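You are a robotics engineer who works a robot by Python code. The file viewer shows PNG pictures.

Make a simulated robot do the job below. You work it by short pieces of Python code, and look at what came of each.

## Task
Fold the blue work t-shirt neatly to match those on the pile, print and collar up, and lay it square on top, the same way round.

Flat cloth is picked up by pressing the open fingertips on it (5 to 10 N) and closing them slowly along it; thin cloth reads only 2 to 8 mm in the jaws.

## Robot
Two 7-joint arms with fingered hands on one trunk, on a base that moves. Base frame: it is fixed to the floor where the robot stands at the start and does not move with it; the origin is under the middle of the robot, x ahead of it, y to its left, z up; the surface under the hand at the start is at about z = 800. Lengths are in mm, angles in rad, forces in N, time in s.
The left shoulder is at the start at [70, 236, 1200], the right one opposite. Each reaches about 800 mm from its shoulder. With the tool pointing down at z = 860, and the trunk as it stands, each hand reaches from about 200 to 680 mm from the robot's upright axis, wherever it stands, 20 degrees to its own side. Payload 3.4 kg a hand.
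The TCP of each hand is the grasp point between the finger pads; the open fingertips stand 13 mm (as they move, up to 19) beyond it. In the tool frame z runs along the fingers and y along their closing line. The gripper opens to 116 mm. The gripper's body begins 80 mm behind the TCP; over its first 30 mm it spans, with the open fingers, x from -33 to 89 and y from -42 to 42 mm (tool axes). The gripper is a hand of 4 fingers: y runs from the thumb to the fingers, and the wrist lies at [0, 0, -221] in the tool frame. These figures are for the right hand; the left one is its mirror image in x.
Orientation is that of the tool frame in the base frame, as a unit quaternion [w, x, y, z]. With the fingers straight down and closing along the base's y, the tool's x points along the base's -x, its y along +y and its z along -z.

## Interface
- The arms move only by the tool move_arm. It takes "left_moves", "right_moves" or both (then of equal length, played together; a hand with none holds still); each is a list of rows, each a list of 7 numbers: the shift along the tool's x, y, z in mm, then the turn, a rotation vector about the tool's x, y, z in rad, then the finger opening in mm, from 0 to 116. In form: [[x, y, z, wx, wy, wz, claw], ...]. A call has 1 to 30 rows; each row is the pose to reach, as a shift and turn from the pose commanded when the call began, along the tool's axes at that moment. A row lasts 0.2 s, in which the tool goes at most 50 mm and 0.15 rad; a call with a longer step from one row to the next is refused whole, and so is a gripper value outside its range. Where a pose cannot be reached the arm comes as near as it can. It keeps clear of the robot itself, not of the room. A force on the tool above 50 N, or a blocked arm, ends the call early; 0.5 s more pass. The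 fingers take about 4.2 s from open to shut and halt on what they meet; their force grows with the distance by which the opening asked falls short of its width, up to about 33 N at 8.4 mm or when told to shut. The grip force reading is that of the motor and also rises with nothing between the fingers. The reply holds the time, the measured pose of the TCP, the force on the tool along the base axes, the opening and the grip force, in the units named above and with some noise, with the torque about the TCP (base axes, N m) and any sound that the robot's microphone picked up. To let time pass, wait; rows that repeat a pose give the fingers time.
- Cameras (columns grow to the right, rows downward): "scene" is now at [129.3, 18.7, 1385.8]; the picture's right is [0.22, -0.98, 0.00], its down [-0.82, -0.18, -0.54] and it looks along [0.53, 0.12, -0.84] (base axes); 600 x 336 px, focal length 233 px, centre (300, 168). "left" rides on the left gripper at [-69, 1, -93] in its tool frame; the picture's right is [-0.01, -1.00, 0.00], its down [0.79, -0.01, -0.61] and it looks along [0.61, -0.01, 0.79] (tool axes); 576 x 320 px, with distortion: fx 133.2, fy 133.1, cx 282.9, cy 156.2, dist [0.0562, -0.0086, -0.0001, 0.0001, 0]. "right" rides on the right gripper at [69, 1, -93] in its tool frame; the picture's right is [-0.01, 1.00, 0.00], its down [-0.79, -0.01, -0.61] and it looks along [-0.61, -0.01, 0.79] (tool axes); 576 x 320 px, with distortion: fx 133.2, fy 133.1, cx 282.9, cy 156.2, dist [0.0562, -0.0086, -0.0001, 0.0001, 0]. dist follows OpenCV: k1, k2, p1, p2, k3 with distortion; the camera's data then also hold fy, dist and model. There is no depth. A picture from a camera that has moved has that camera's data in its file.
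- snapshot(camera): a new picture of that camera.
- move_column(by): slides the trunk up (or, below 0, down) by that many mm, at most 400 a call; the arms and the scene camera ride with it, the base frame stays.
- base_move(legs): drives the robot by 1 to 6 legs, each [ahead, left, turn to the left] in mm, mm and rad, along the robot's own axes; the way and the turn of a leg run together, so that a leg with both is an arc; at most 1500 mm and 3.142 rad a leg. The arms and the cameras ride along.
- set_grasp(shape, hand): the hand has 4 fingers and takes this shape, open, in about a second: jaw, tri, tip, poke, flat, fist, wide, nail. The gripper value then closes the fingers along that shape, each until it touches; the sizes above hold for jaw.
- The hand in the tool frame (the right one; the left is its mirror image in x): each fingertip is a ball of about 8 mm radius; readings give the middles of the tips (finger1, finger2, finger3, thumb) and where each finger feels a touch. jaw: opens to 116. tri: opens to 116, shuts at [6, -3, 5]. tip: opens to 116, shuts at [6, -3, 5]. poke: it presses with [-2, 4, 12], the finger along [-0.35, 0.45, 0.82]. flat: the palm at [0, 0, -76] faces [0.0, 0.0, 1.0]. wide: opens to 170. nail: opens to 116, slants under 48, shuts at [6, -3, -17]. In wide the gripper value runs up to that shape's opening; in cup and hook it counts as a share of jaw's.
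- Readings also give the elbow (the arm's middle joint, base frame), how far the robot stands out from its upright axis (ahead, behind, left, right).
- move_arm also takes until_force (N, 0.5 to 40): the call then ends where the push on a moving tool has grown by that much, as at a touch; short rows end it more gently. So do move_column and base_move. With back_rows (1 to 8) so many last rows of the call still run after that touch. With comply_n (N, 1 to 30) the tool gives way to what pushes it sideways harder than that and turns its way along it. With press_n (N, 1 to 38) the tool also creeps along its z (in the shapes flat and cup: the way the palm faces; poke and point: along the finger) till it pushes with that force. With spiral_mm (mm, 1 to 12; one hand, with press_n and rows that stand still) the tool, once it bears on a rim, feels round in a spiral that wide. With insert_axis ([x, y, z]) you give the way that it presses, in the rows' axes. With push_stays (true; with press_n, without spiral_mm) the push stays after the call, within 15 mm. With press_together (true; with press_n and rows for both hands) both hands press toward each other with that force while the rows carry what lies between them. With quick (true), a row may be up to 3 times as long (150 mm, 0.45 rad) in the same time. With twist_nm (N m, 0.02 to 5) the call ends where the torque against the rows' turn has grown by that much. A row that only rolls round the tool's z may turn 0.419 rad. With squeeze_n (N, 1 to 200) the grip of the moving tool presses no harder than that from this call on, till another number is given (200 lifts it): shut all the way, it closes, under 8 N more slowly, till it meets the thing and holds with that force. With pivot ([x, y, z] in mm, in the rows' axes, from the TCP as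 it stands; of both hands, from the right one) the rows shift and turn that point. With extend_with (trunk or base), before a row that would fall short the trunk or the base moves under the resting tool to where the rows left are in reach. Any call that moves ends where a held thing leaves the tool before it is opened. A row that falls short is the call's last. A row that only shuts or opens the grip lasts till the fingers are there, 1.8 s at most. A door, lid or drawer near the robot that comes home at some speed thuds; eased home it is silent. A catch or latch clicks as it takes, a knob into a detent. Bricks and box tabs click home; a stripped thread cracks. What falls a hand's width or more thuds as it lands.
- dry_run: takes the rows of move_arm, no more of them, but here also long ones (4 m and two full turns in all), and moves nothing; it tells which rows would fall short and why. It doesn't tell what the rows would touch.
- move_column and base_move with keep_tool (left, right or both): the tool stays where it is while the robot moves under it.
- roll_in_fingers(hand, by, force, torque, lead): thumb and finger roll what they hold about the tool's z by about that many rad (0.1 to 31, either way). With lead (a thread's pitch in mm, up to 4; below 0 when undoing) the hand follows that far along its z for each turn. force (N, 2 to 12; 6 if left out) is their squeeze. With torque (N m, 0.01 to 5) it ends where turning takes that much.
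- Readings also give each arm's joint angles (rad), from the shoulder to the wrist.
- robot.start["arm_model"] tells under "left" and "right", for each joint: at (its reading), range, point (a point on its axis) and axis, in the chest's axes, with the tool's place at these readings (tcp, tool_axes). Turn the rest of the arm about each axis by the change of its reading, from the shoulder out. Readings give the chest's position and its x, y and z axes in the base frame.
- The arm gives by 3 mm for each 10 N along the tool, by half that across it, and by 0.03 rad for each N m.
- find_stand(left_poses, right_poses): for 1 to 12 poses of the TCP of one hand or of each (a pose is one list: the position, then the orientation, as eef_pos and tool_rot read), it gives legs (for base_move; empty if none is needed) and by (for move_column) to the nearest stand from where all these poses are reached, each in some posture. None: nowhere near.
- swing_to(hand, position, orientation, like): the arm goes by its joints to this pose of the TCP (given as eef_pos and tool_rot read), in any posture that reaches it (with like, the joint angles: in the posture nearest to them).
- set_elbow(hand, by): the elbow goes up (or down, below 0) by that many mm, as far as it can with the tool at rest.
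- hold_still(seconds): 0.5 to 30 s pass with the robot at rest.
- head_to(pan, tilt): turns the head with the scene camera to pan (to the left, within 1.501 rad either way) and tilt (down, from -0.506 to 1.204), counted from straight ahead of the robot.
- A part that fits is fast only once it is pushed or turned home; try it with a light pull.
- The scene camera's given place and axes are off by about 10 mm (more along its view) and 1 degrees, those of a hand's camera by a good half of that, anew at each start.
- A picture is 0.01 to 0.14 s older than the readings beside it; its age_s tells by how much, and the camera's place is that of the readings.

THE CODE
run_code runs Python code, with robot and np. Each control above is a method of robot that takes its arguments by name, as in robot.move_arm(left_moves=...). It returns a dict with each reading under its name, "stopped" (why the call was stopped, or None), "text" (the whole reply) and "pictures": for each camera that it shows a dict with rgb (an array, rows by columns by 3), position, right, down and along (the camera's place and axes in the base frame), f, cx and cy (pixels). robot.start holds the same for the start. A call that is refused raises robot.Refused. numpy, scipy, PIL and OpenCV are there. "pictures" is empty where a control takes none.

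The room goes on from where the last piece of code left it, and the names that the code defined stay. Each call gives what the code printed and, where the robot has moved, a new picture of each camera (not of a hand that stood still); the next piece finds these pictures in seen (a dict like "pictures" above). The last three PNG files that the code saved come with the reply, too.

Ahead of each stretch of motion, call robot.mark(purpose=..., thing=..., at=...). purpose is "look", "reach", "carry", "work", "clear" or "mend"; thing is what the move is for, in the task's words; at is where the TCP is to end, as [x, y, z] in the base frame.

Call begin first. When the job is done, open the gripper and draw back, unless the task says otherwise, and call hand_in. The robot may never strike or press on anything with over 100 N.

Request:
begin()

```text
The code runs in /workdir/runs/start0.
clock: 0.0
left_eef_pos: [295.5, 372.0, 1102.0]
left_tool_rot: [-0.001, 0.0, 1.0, 0.0]
left_wrist_force: [0.0, 0.0, 0.0]
left_moment: [0.0, 0.0, 0.0]
left_finger_gap: 116.0
left_gripper_force: 0.0
left_shape: jaw
left_fingertips: [[-19.0, 66.0, 4.6], [19.8, 66.2, 5.5], [18.5, -66.3, 5.6], [-19.1, -65.8, 4.7]]
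left_joint angles: [-0.925, 1.41, 1.442, 2.302, 1.855, -2.012, 2.213]
left_elbow: [60.0, 511.0, 1188.0]
right_eef_pos: [411.3, -6.6, 1024.6]
right_tool_rot: [-0.001, 0.0, 1.0, -0.001]
right_wrist_force: [0.0, 0.0, 0.0]
right_moment: [0.0, 0.0, 0.0]
right_finger_gap: 116.0
right_gripper_force: 0.0
right_shape: jaw
right_fingertips: [[19.2, 66.1, 5.2], [-18.6, 66.1, 4.6], [-19.1, -66.0, 5.3], [19.0, -66.2, 5.2]]
right_joint angles: [1.562, 0.34, -1.421, 1.766, 1.592, -1.717, -0.145]
right_elbow: [337.0, -301.0, 1202.0]
trunk travel left (down, up): [-707.0, 233.0]
robot x, y, heading: [-2.3, -1.4, 0.001]
stands out: [450.0, 260.0, 580.0, 360.0]
chest position: [2.5, 1.6, 1200.0]
chest axes: [[1.0, 0.0, -0.0021], [0.0, 1.0, -0.0013], [0.0021, 0.0013, 1.0]]
head pan, tilt: [0.218, 0.993]
at 0 s; pictures: scene, right, left
```

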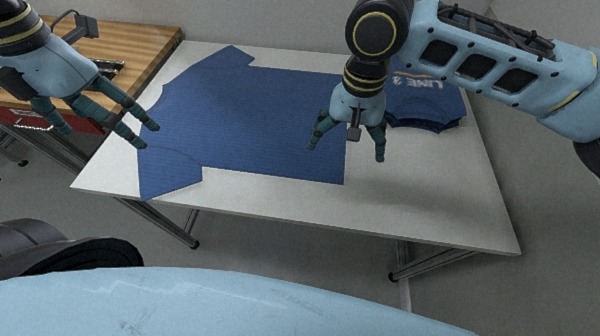

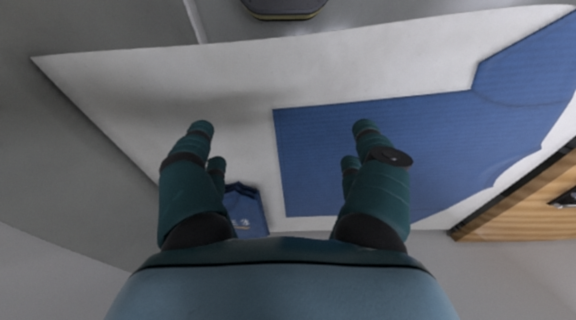

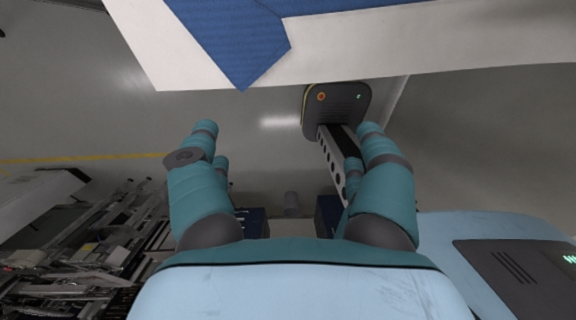

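```python
import numpy as np, cv2
from PIL import Image
print(robot.start.keys())
for k,v in robot.start['pictures'].items():
    print(k,{a:(b if a!='rgb' else b.shape) for a,b in v.items()})
P=robot.start['pictures']
def up(im,name,s=3,box=None):
    if box: im=im[box[1]:box[3],box[0]:box[2]]
    Image.fromarray(im).resize((int(im.shape[1]*s),int(im.shape[0]*s)),Image.BICUBIC).save(name)
up(P['scene']['rgb'],'s.png',3)
up(P['scene']['rgb'],'s2.png',8,(360,50,490,150))
up(P['right']['rgb'],'r.png',3)
print(robot.start['arm_model'])
```

```text
dict_keys(['stopped', 'text', 'clock', 'left_eef_pos', 'left_tool_rot', 'left_wrist_force', 'left_moment', 'left_finger_gap', 'left_gripper_force', 'left_shape', 'left_fingertips', 'left_joint angles', 'left_elbow', 'right_eef_pos', 'right_tool_rot', 'right_wrist_force', 'right_moment', 'right_finger_gap', 'right_gripper_force', 'right_shape', 'right_fingertips', 'right_joint angles', 'right_elbow', 'trunk travel left (down, up)', 'robot x, y, heading', 'stands out', 'chest position', 'chest axes', 'head pan, tilt', 'pictures', 'arm_model'])
scene {'position': array([ 129.3,   18.7, 1385.8]), 'right': array([ 2.165e-01, -9.763e-01,  8.000e-04]), 'down': array([-0.8194, -0.1822, -0.5434]), 'along': array([ 0.5307,  0.117 , -0.8395]), 'f': 232.8, 'cx': 300.0, 'cy': 168.0, 'age_s': 0.019, 'rgb': (336, 600, 3)}
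right {'position': array([ 343. ,   -5.4, 1117.1]), 'right': array([ 7.8e-03,  1.0e+00, -9.0e-04]), 'down': array([ 0.7969, -0.0057,  0.604 ]), 'along': array([ 0.604 , -0.0055, -0.7969]), 'f': 133.2, 'cx': 282.9, 'cy': 156.2, 'fy': 133.1, 'dist': array([ 0.0562, -0.0086, -0.0001,  0.0001,  0.    ]), 'model': 'radial', 'age_s': 0.038, 'rgb': (320, 576, 3)}
left {'position': array([ 365. ,  373. , 1194.1]), 'right': array([ 1.e-02, -1.e+00,  5.e-04]), 'down': array([-0.7922, -0.0076,  0.6102]), 'along': array([-0.6102, -0.0065, -0.7922]), 'f': 133.2, 'cx': 282.9, 'cy': 156.2, 'fy': 133.1, 'dist': array([ 0.0562, -0.0086, -0.0001,  0.0001,  0.    ]), 'model': 'radial', 'age_s': 0.031, 'rgb': (320, 576, 3)}
{'left': {'at': [-0.9245, 1.41058, 1.44217, 2.30226, 1.85494, -2.01271, 2.21238], 'range': [[-1.15192, 2.96706], [-0.40143, 2.56563], [-2.56563, 2.56563], [0.03491, 2.51327], [-2.86234, 2.86234], [-2.00713, 2.00713], [-3.00197, 3.00197]], 'point': [[67.5, 167.6, 0.5], [67.5, 234.5, 0.5], [57.1, 315.5, -7.3], [57.3, 509.1, -11.4], [141.3, 480.5, 37.4], [290.5, 368.6, 125.7], [290.6, 368.7, 70.7]], 'axis': [[0.0, -1.0, -0.0013], [0.6039, 0.0011, -0.7971], [0.1272, -0.9873, 0.095], [0.498, -0.0193, -0.867], [-0.7233, 0.5422, -0.4276], [-0.5988, -0.8009, -0.0027], [-0.0016, -0.0022, 1.0]], 'slides': [False, False, False, False, False, False, False], 'tcp': [290.9, 369.1, -95.7], 'tool_axes': [[-1.0, 0.0004, -0.0016], [0.0004, 1.0, 0.0022], [0.0016, 0.0022, -1.0]]}, 'right': {'at': [1.5619, 0.34104, -1.42017, 1.76575, 1.59087, -1.71688, -0.14504], 'range': [[-1.15192, 2.96706], [-0.40143, 2.56563], [-2.56563, 2.56563], [0.03491, 2.51327], [-2.86234, 2.86234], [-2.00713, 2.00713], [-3.00197, 3.00197]], 'point': [[67.5, -170.8, 0.0], [67.5, -237.7, -0.1], [144.8, -265.1, -0.6],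 [334.7, -302.5, 2.3], [377.0, -211.6, 17.3], [406.5, -9.7, 47.8], [406.6, -9.6, -7.2]], 'axis': [[0.0, -1.0, -0.0013], [-0.0067, 0.0013, -1.0], [0.9424, -0.3345, -0.0068], [-0.0435, -0.1427, 0.9888], [0.1429, 0.9787, 0.1476], [0.9894, -0.1449, 0.0024], [0.0026, 0.0016, -1.0]], 'slides': [False, False, False, False, False, False, False], 'tcp': [407.0, -9.3, -173.7], 'tool_axes': [[-1.0, 0.0003, -0.0026], [0.0002, 1.0, 0.0016], [0.0026, 0.0016, -1.0]]}}
at 0 s; pictures: s.png, s2.png, r.png
```

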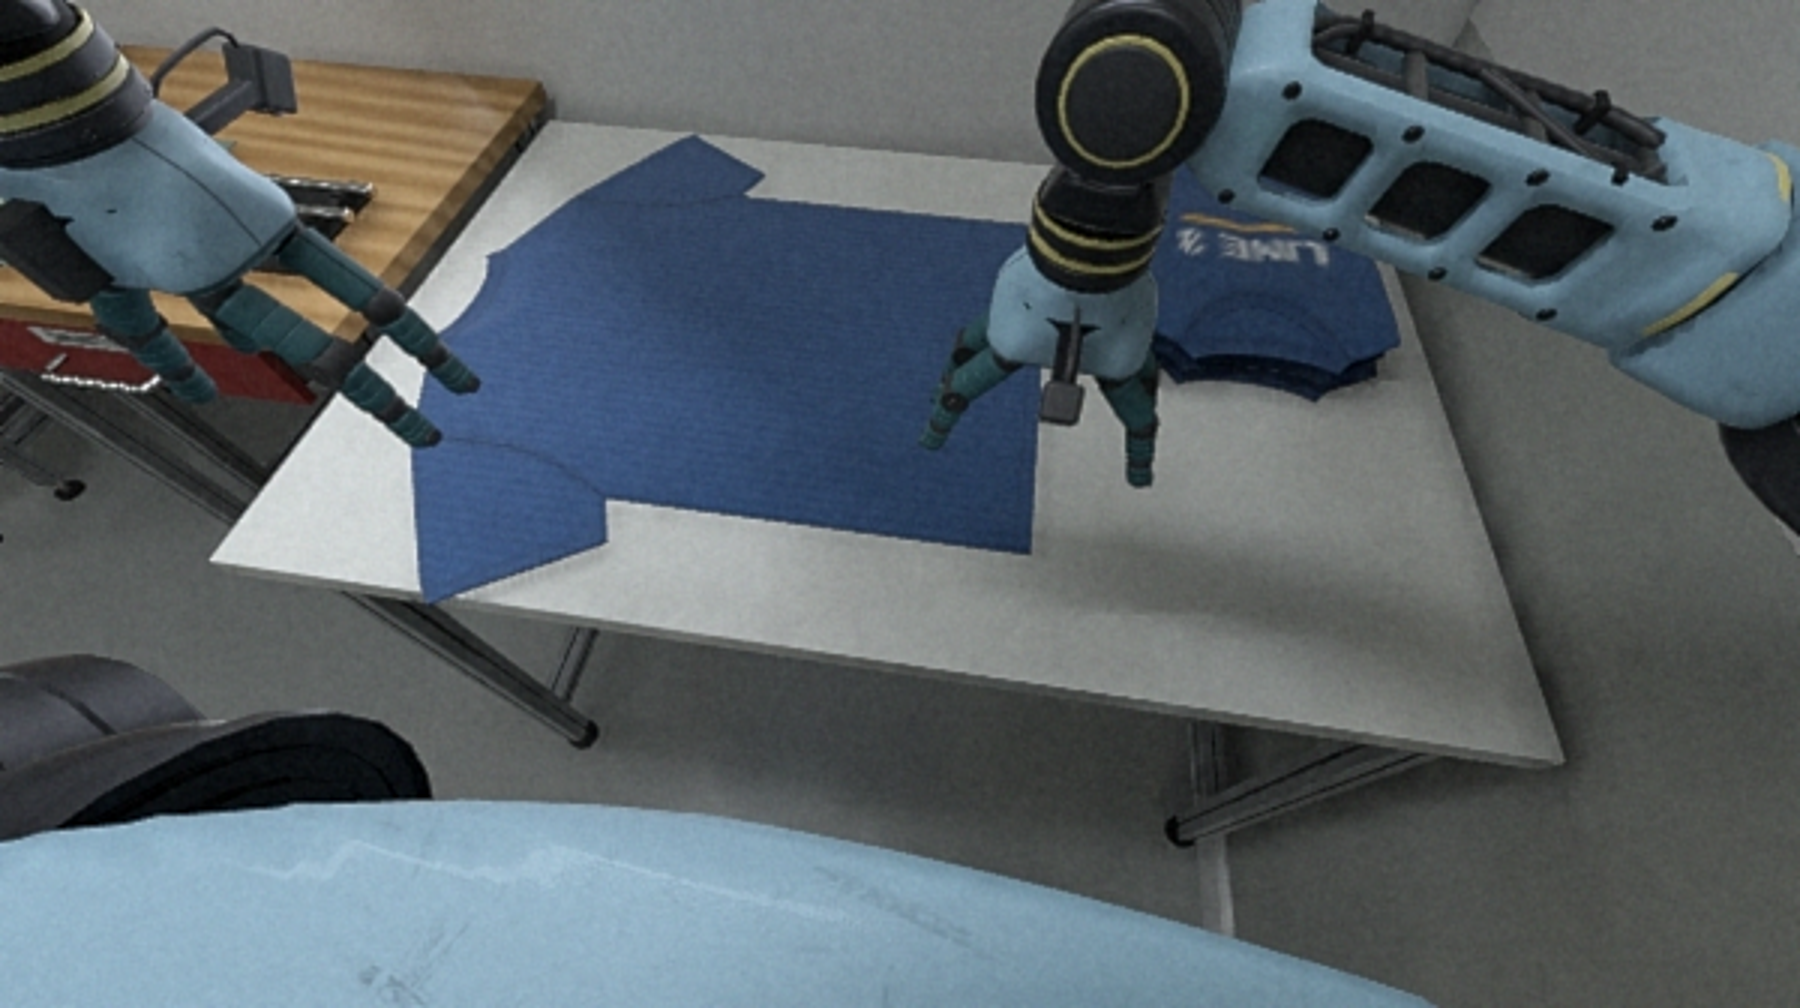

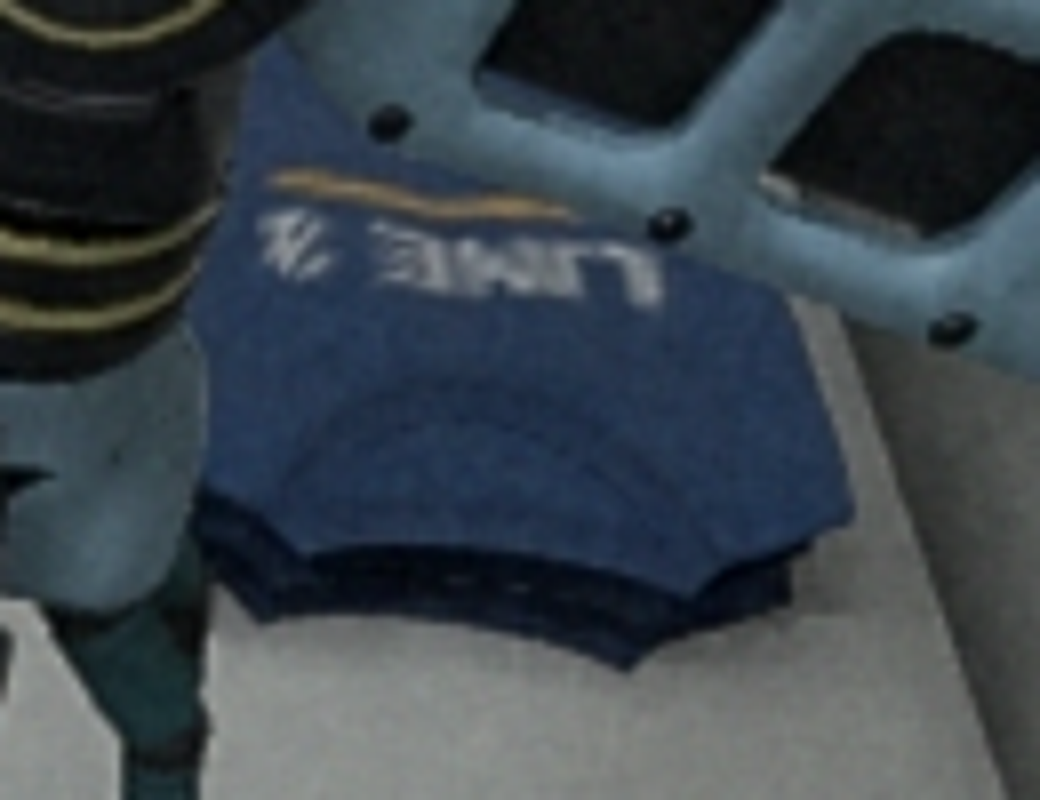

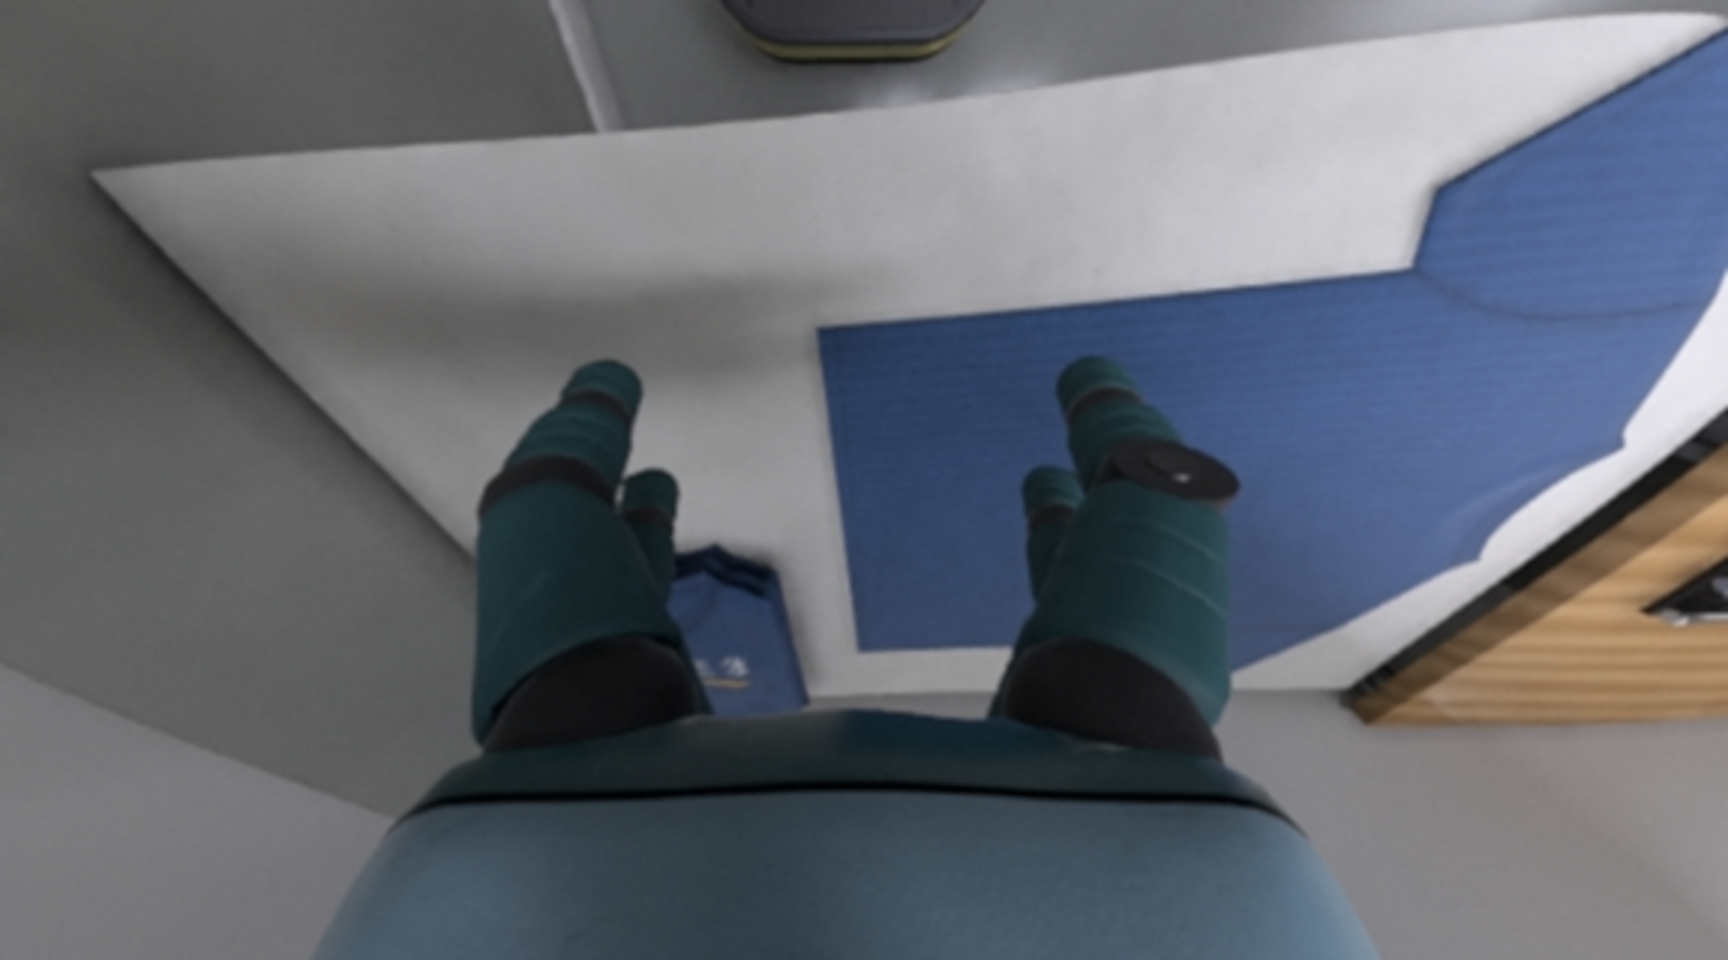

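```python
from scipy.spatial.transform import Rotation as Rot
from PIL import ImageDraw
def proj(c,X):
    X=np.asarray(X,float); d=X-c['position']
    x=d@c['right']; y=d@c['down']; z=d@c['along']
    z=np.where(z<1e-3,1e-3,z)
    a=x/z;b=y/z
    if 'dist' in c:
        k1,k2,p1,p2,k3=c['dist']; r2=a*a+b*b
        s=1+k1*r2+k2*r2**2+k3*r2**3
        bad=r2>6
        a,b=a*s+2*p1*a*b+p2*(r2+2*a*a), b*s+p1*(r2+2*b*b)+2*p2*a*b
        a=np.where(bad,99,a)
    return np.stack([c['cx']+c['f']*a,c['cy']+c.get('fy',c['f'])*b],-1)
def ray(c,u,v):
    a=(u-c['cx'])/c['f']; b=(v-c['cy'])/c.get('fy',c['f'])
    if 'dist' in c:
        K=np.array([[c['f'],0,c['cx']],[0,c['fy'],c['cy']],[0,0,1]])
        a,b=cv2.undistortPointsIter(np.array([[[u,v]]],float),K,np.array(c['dist']),None,None,(3,100,1e-9))[0,0]
    return a*c['right']+b*c['down']+c['along']
def bp(c,u,v,z=800):
    r=ray(c,u,v); return c['position']+r*(z-c['position'][2])/r[2]
def ortho(c,name,z=800,xr=(200,1250),yr=(-600,850),s=1.0,grid=100,pts=None):
    xs=np.arange(xr[1],xr[0],-1/s); ys=np.arange(yr[1],yr[0],-1/s)
    X,Y=np.meshgrid(xs,ys,indexing='ij')
    uv=proj(c,np.stack([X,Y,np.full_like(X,z)],-1)).astype(np.float32)
    im=cv2.remap(c['rgb'],uv[...,0],uv[...,1],cv2.INTER_CUBIC)
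    I=Image.fromarray(im); d=ImageDraw.Draw(I,'RGBA')
    if grid:
        for x in range(int(np.ceil(xr[0]/grid))*grid,xr[1],grid):
            d.line([(0,(xr[1]-x)*s),(I.width,(xr[1]-x)*s)],fill=(255,255,0,70)); d.text((2,(xr[1]-x)*s),str(x),fill=(255,0,0))
        for y in range(int(np.ceil(yr[0]/grid))*grid,yr[1],grid):
            d.line([((yr[1]-y)*s,0),((yr[1]-y)*s,I.height)],fill=(255,255,0,70)); d.text(((yr[1]-y)*s+2,2),str(y),fill=(255,0,0))
    if pts is not None:
        for p in pts:
            u=(yr[1]-p[1])*s; v=(xr[1]-p[0])*s
            d.ellipse([u-3,v-3,u+3,v+3],outline=(255,0,0))
    if name: I.save(name)
    return im
ortho(P['scene'],'o1.png'); ortho(P['right'],'o2.png'); ortho(P['left'],'o3.png')
S=P['scene']
for n,(u,v) in dict(hemN=(1031,553),armN=(606,497),cuffN1=(607,541),cuffN2=(426,601),shN=(412,440),neckF=(489,256),shF=(580,196),cuffF2=(694,135),cuffF1=(765,175),armF=(745,196),tNL=(211,560),tNR=(1562,762),tFL=(552,121)).items():
    print(n,bp(S,(u+.5)/3-.5,(v+.5)/3-.5).round())
R=P['right']
for n,(u,v) in dict(hemN=(818,328),hemF=(860,652),armN=(1414,267),cuffN1=(1436,188),neckN=(1623,443),neckF=(1480,560),tNR=(92,173)).items():
    print(n,bp(R,(u+.5)/3-.5,(v+.5)/3-.5).round())
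```

```text
hemN [473. -33. 800.]
armN [445. 392. 800.]
cuffN1 [397. 369. 800.]
cuffN2 [303. 503. 800.]
shN [467. 625. 800.]
neckF [759. 706. 800.]
shF [905. 650. 800.]
cuffF2 [1085.  553.  800.]
cuffF1 [1009.  414.  800.]
armF [955. 425. 800.]
tNL [297. 727. 800.]
tNR [ 374. -474.  800.]
tFL [1074.  782.  800.]
hemN [444. -31. 800.]
hemF [926.   5. 800.]
armN [413. 378. 800.]
cuffN1 [369. 355. 800.]
neckN [559. 665. 800.]
neckF [712. 680. 800.]
tNR [ 356. -463.  800.]
at 0 s; pictures: o1.png, o2.png, o3.png
```

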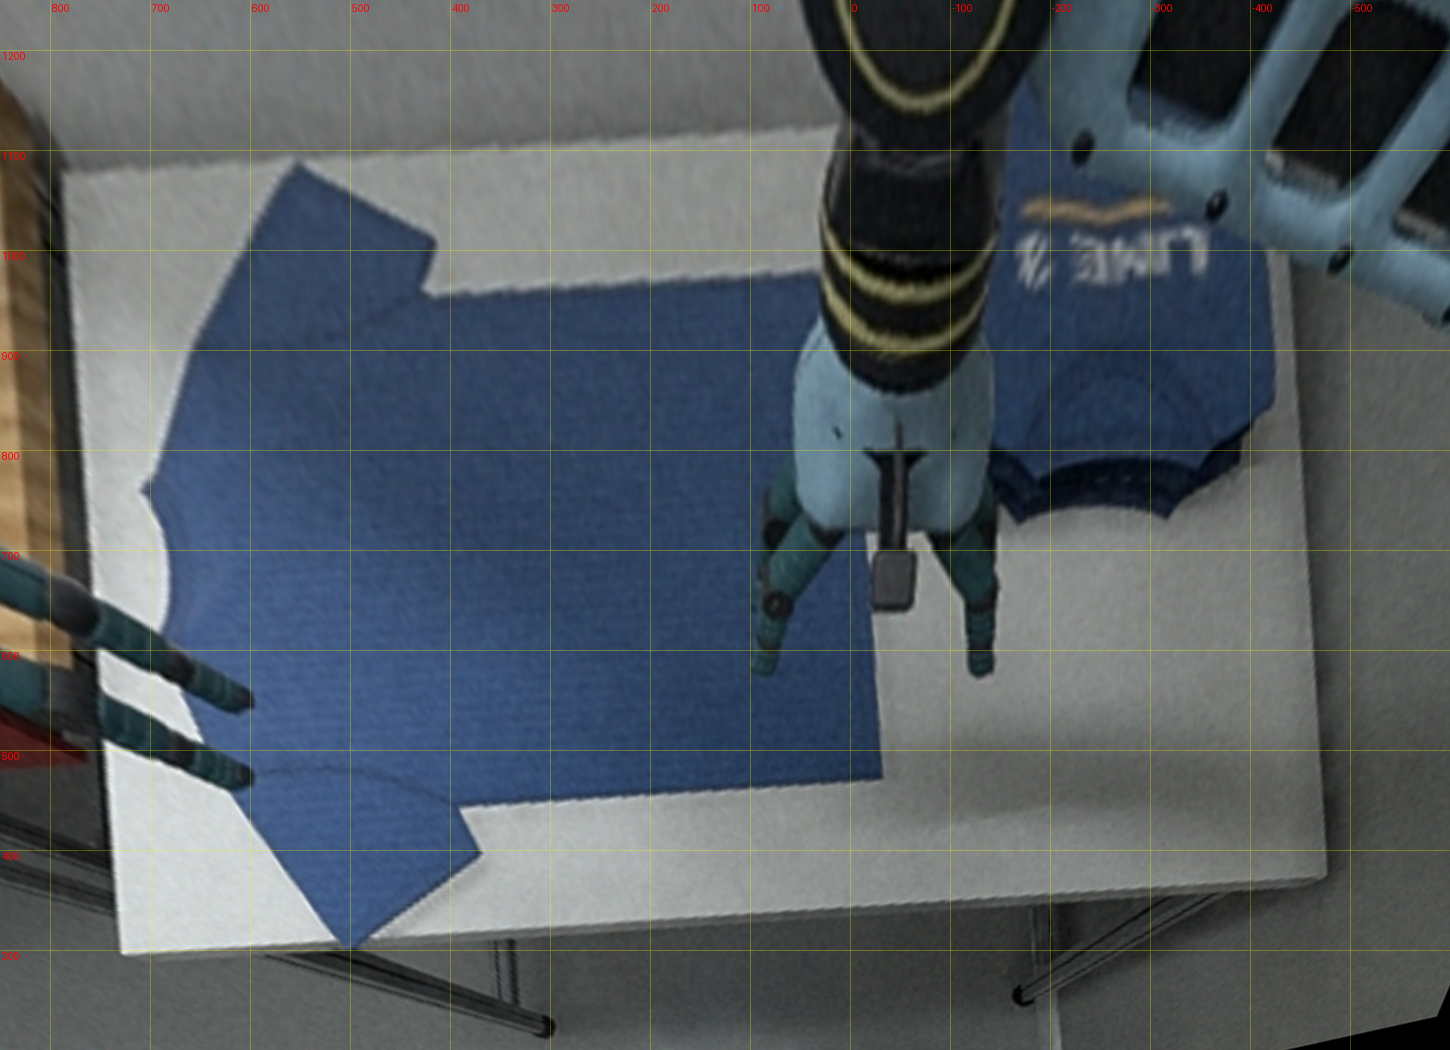

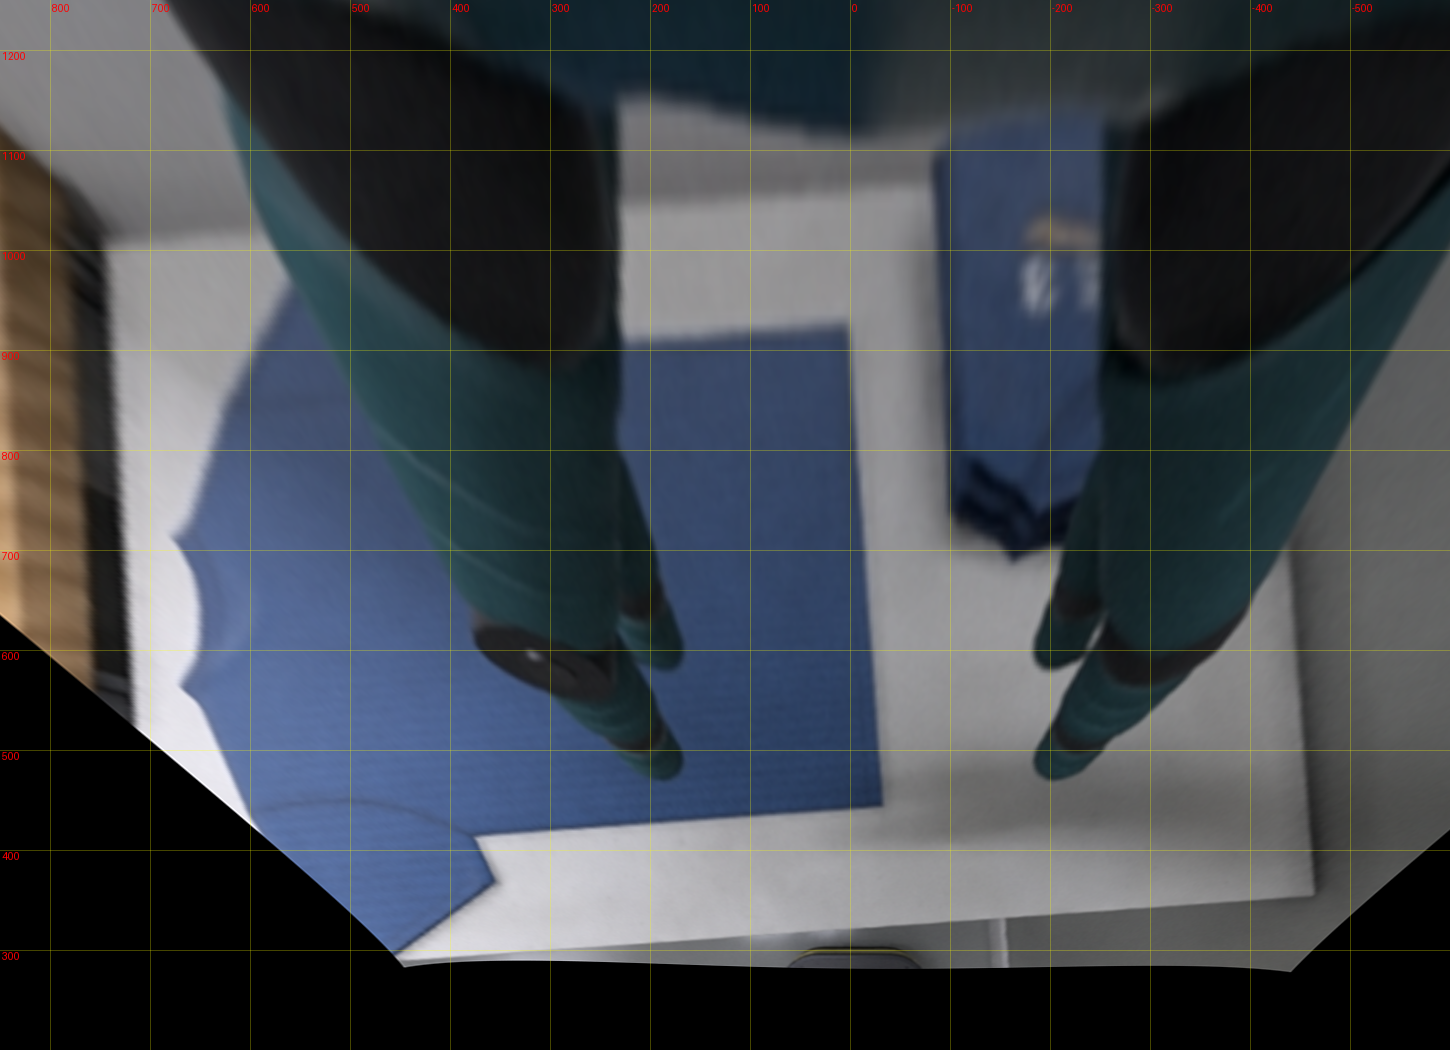

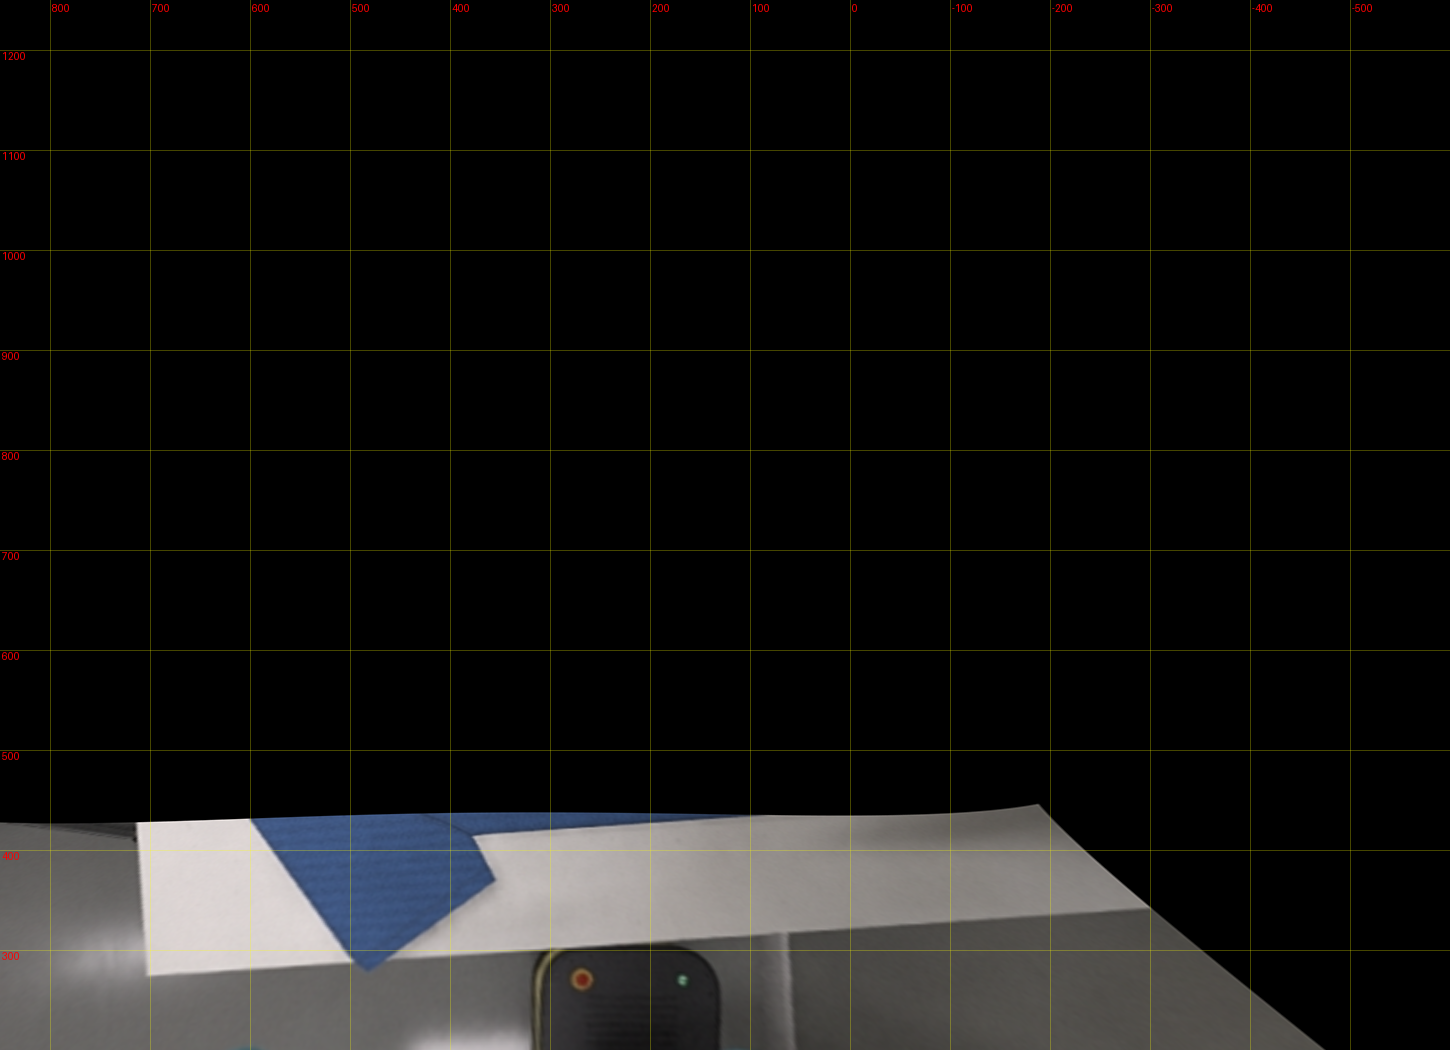

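```python
up(P['left']['rgb'],'l.png',3)
L=P['left']
def px3(u,v): return ((u+.5)/3-.5,(v+.5)/3-.5)
print('legs',bp(S,*px3(587,738),z=10).round(),bp(S,*px3(1180,833),z=10).round())
# averaged snapshots
def snap(cam,n=6):
    ims=[];
    for i in range(n):
        r=robot.snapshot(camera=cam); c=r['pictures'][cam]; ims.append(c['rgb'].astype(float))
    c=dict(c); c['rgb']=np.clip(np.mean(ims,0)+.5,0,255).astype(np.uint8); return c
S0=snap('scene');R0=snap('right');L0=snap('left')
up(S0['rgb'],'s.png',6,(50,30,350,220)); up(S0['rgb'],'s2.png',6,(280,30,560,270))
print(S0['position'],S0['along'])
```

```text
legs [345. 686.  10.] [ 421. -432.   10.]
[ 129.3   18.7 1385.8] [ 0.5307  0.117  -0.8395]
at 0 s; pictures: l.png, s.png, s2.png
```

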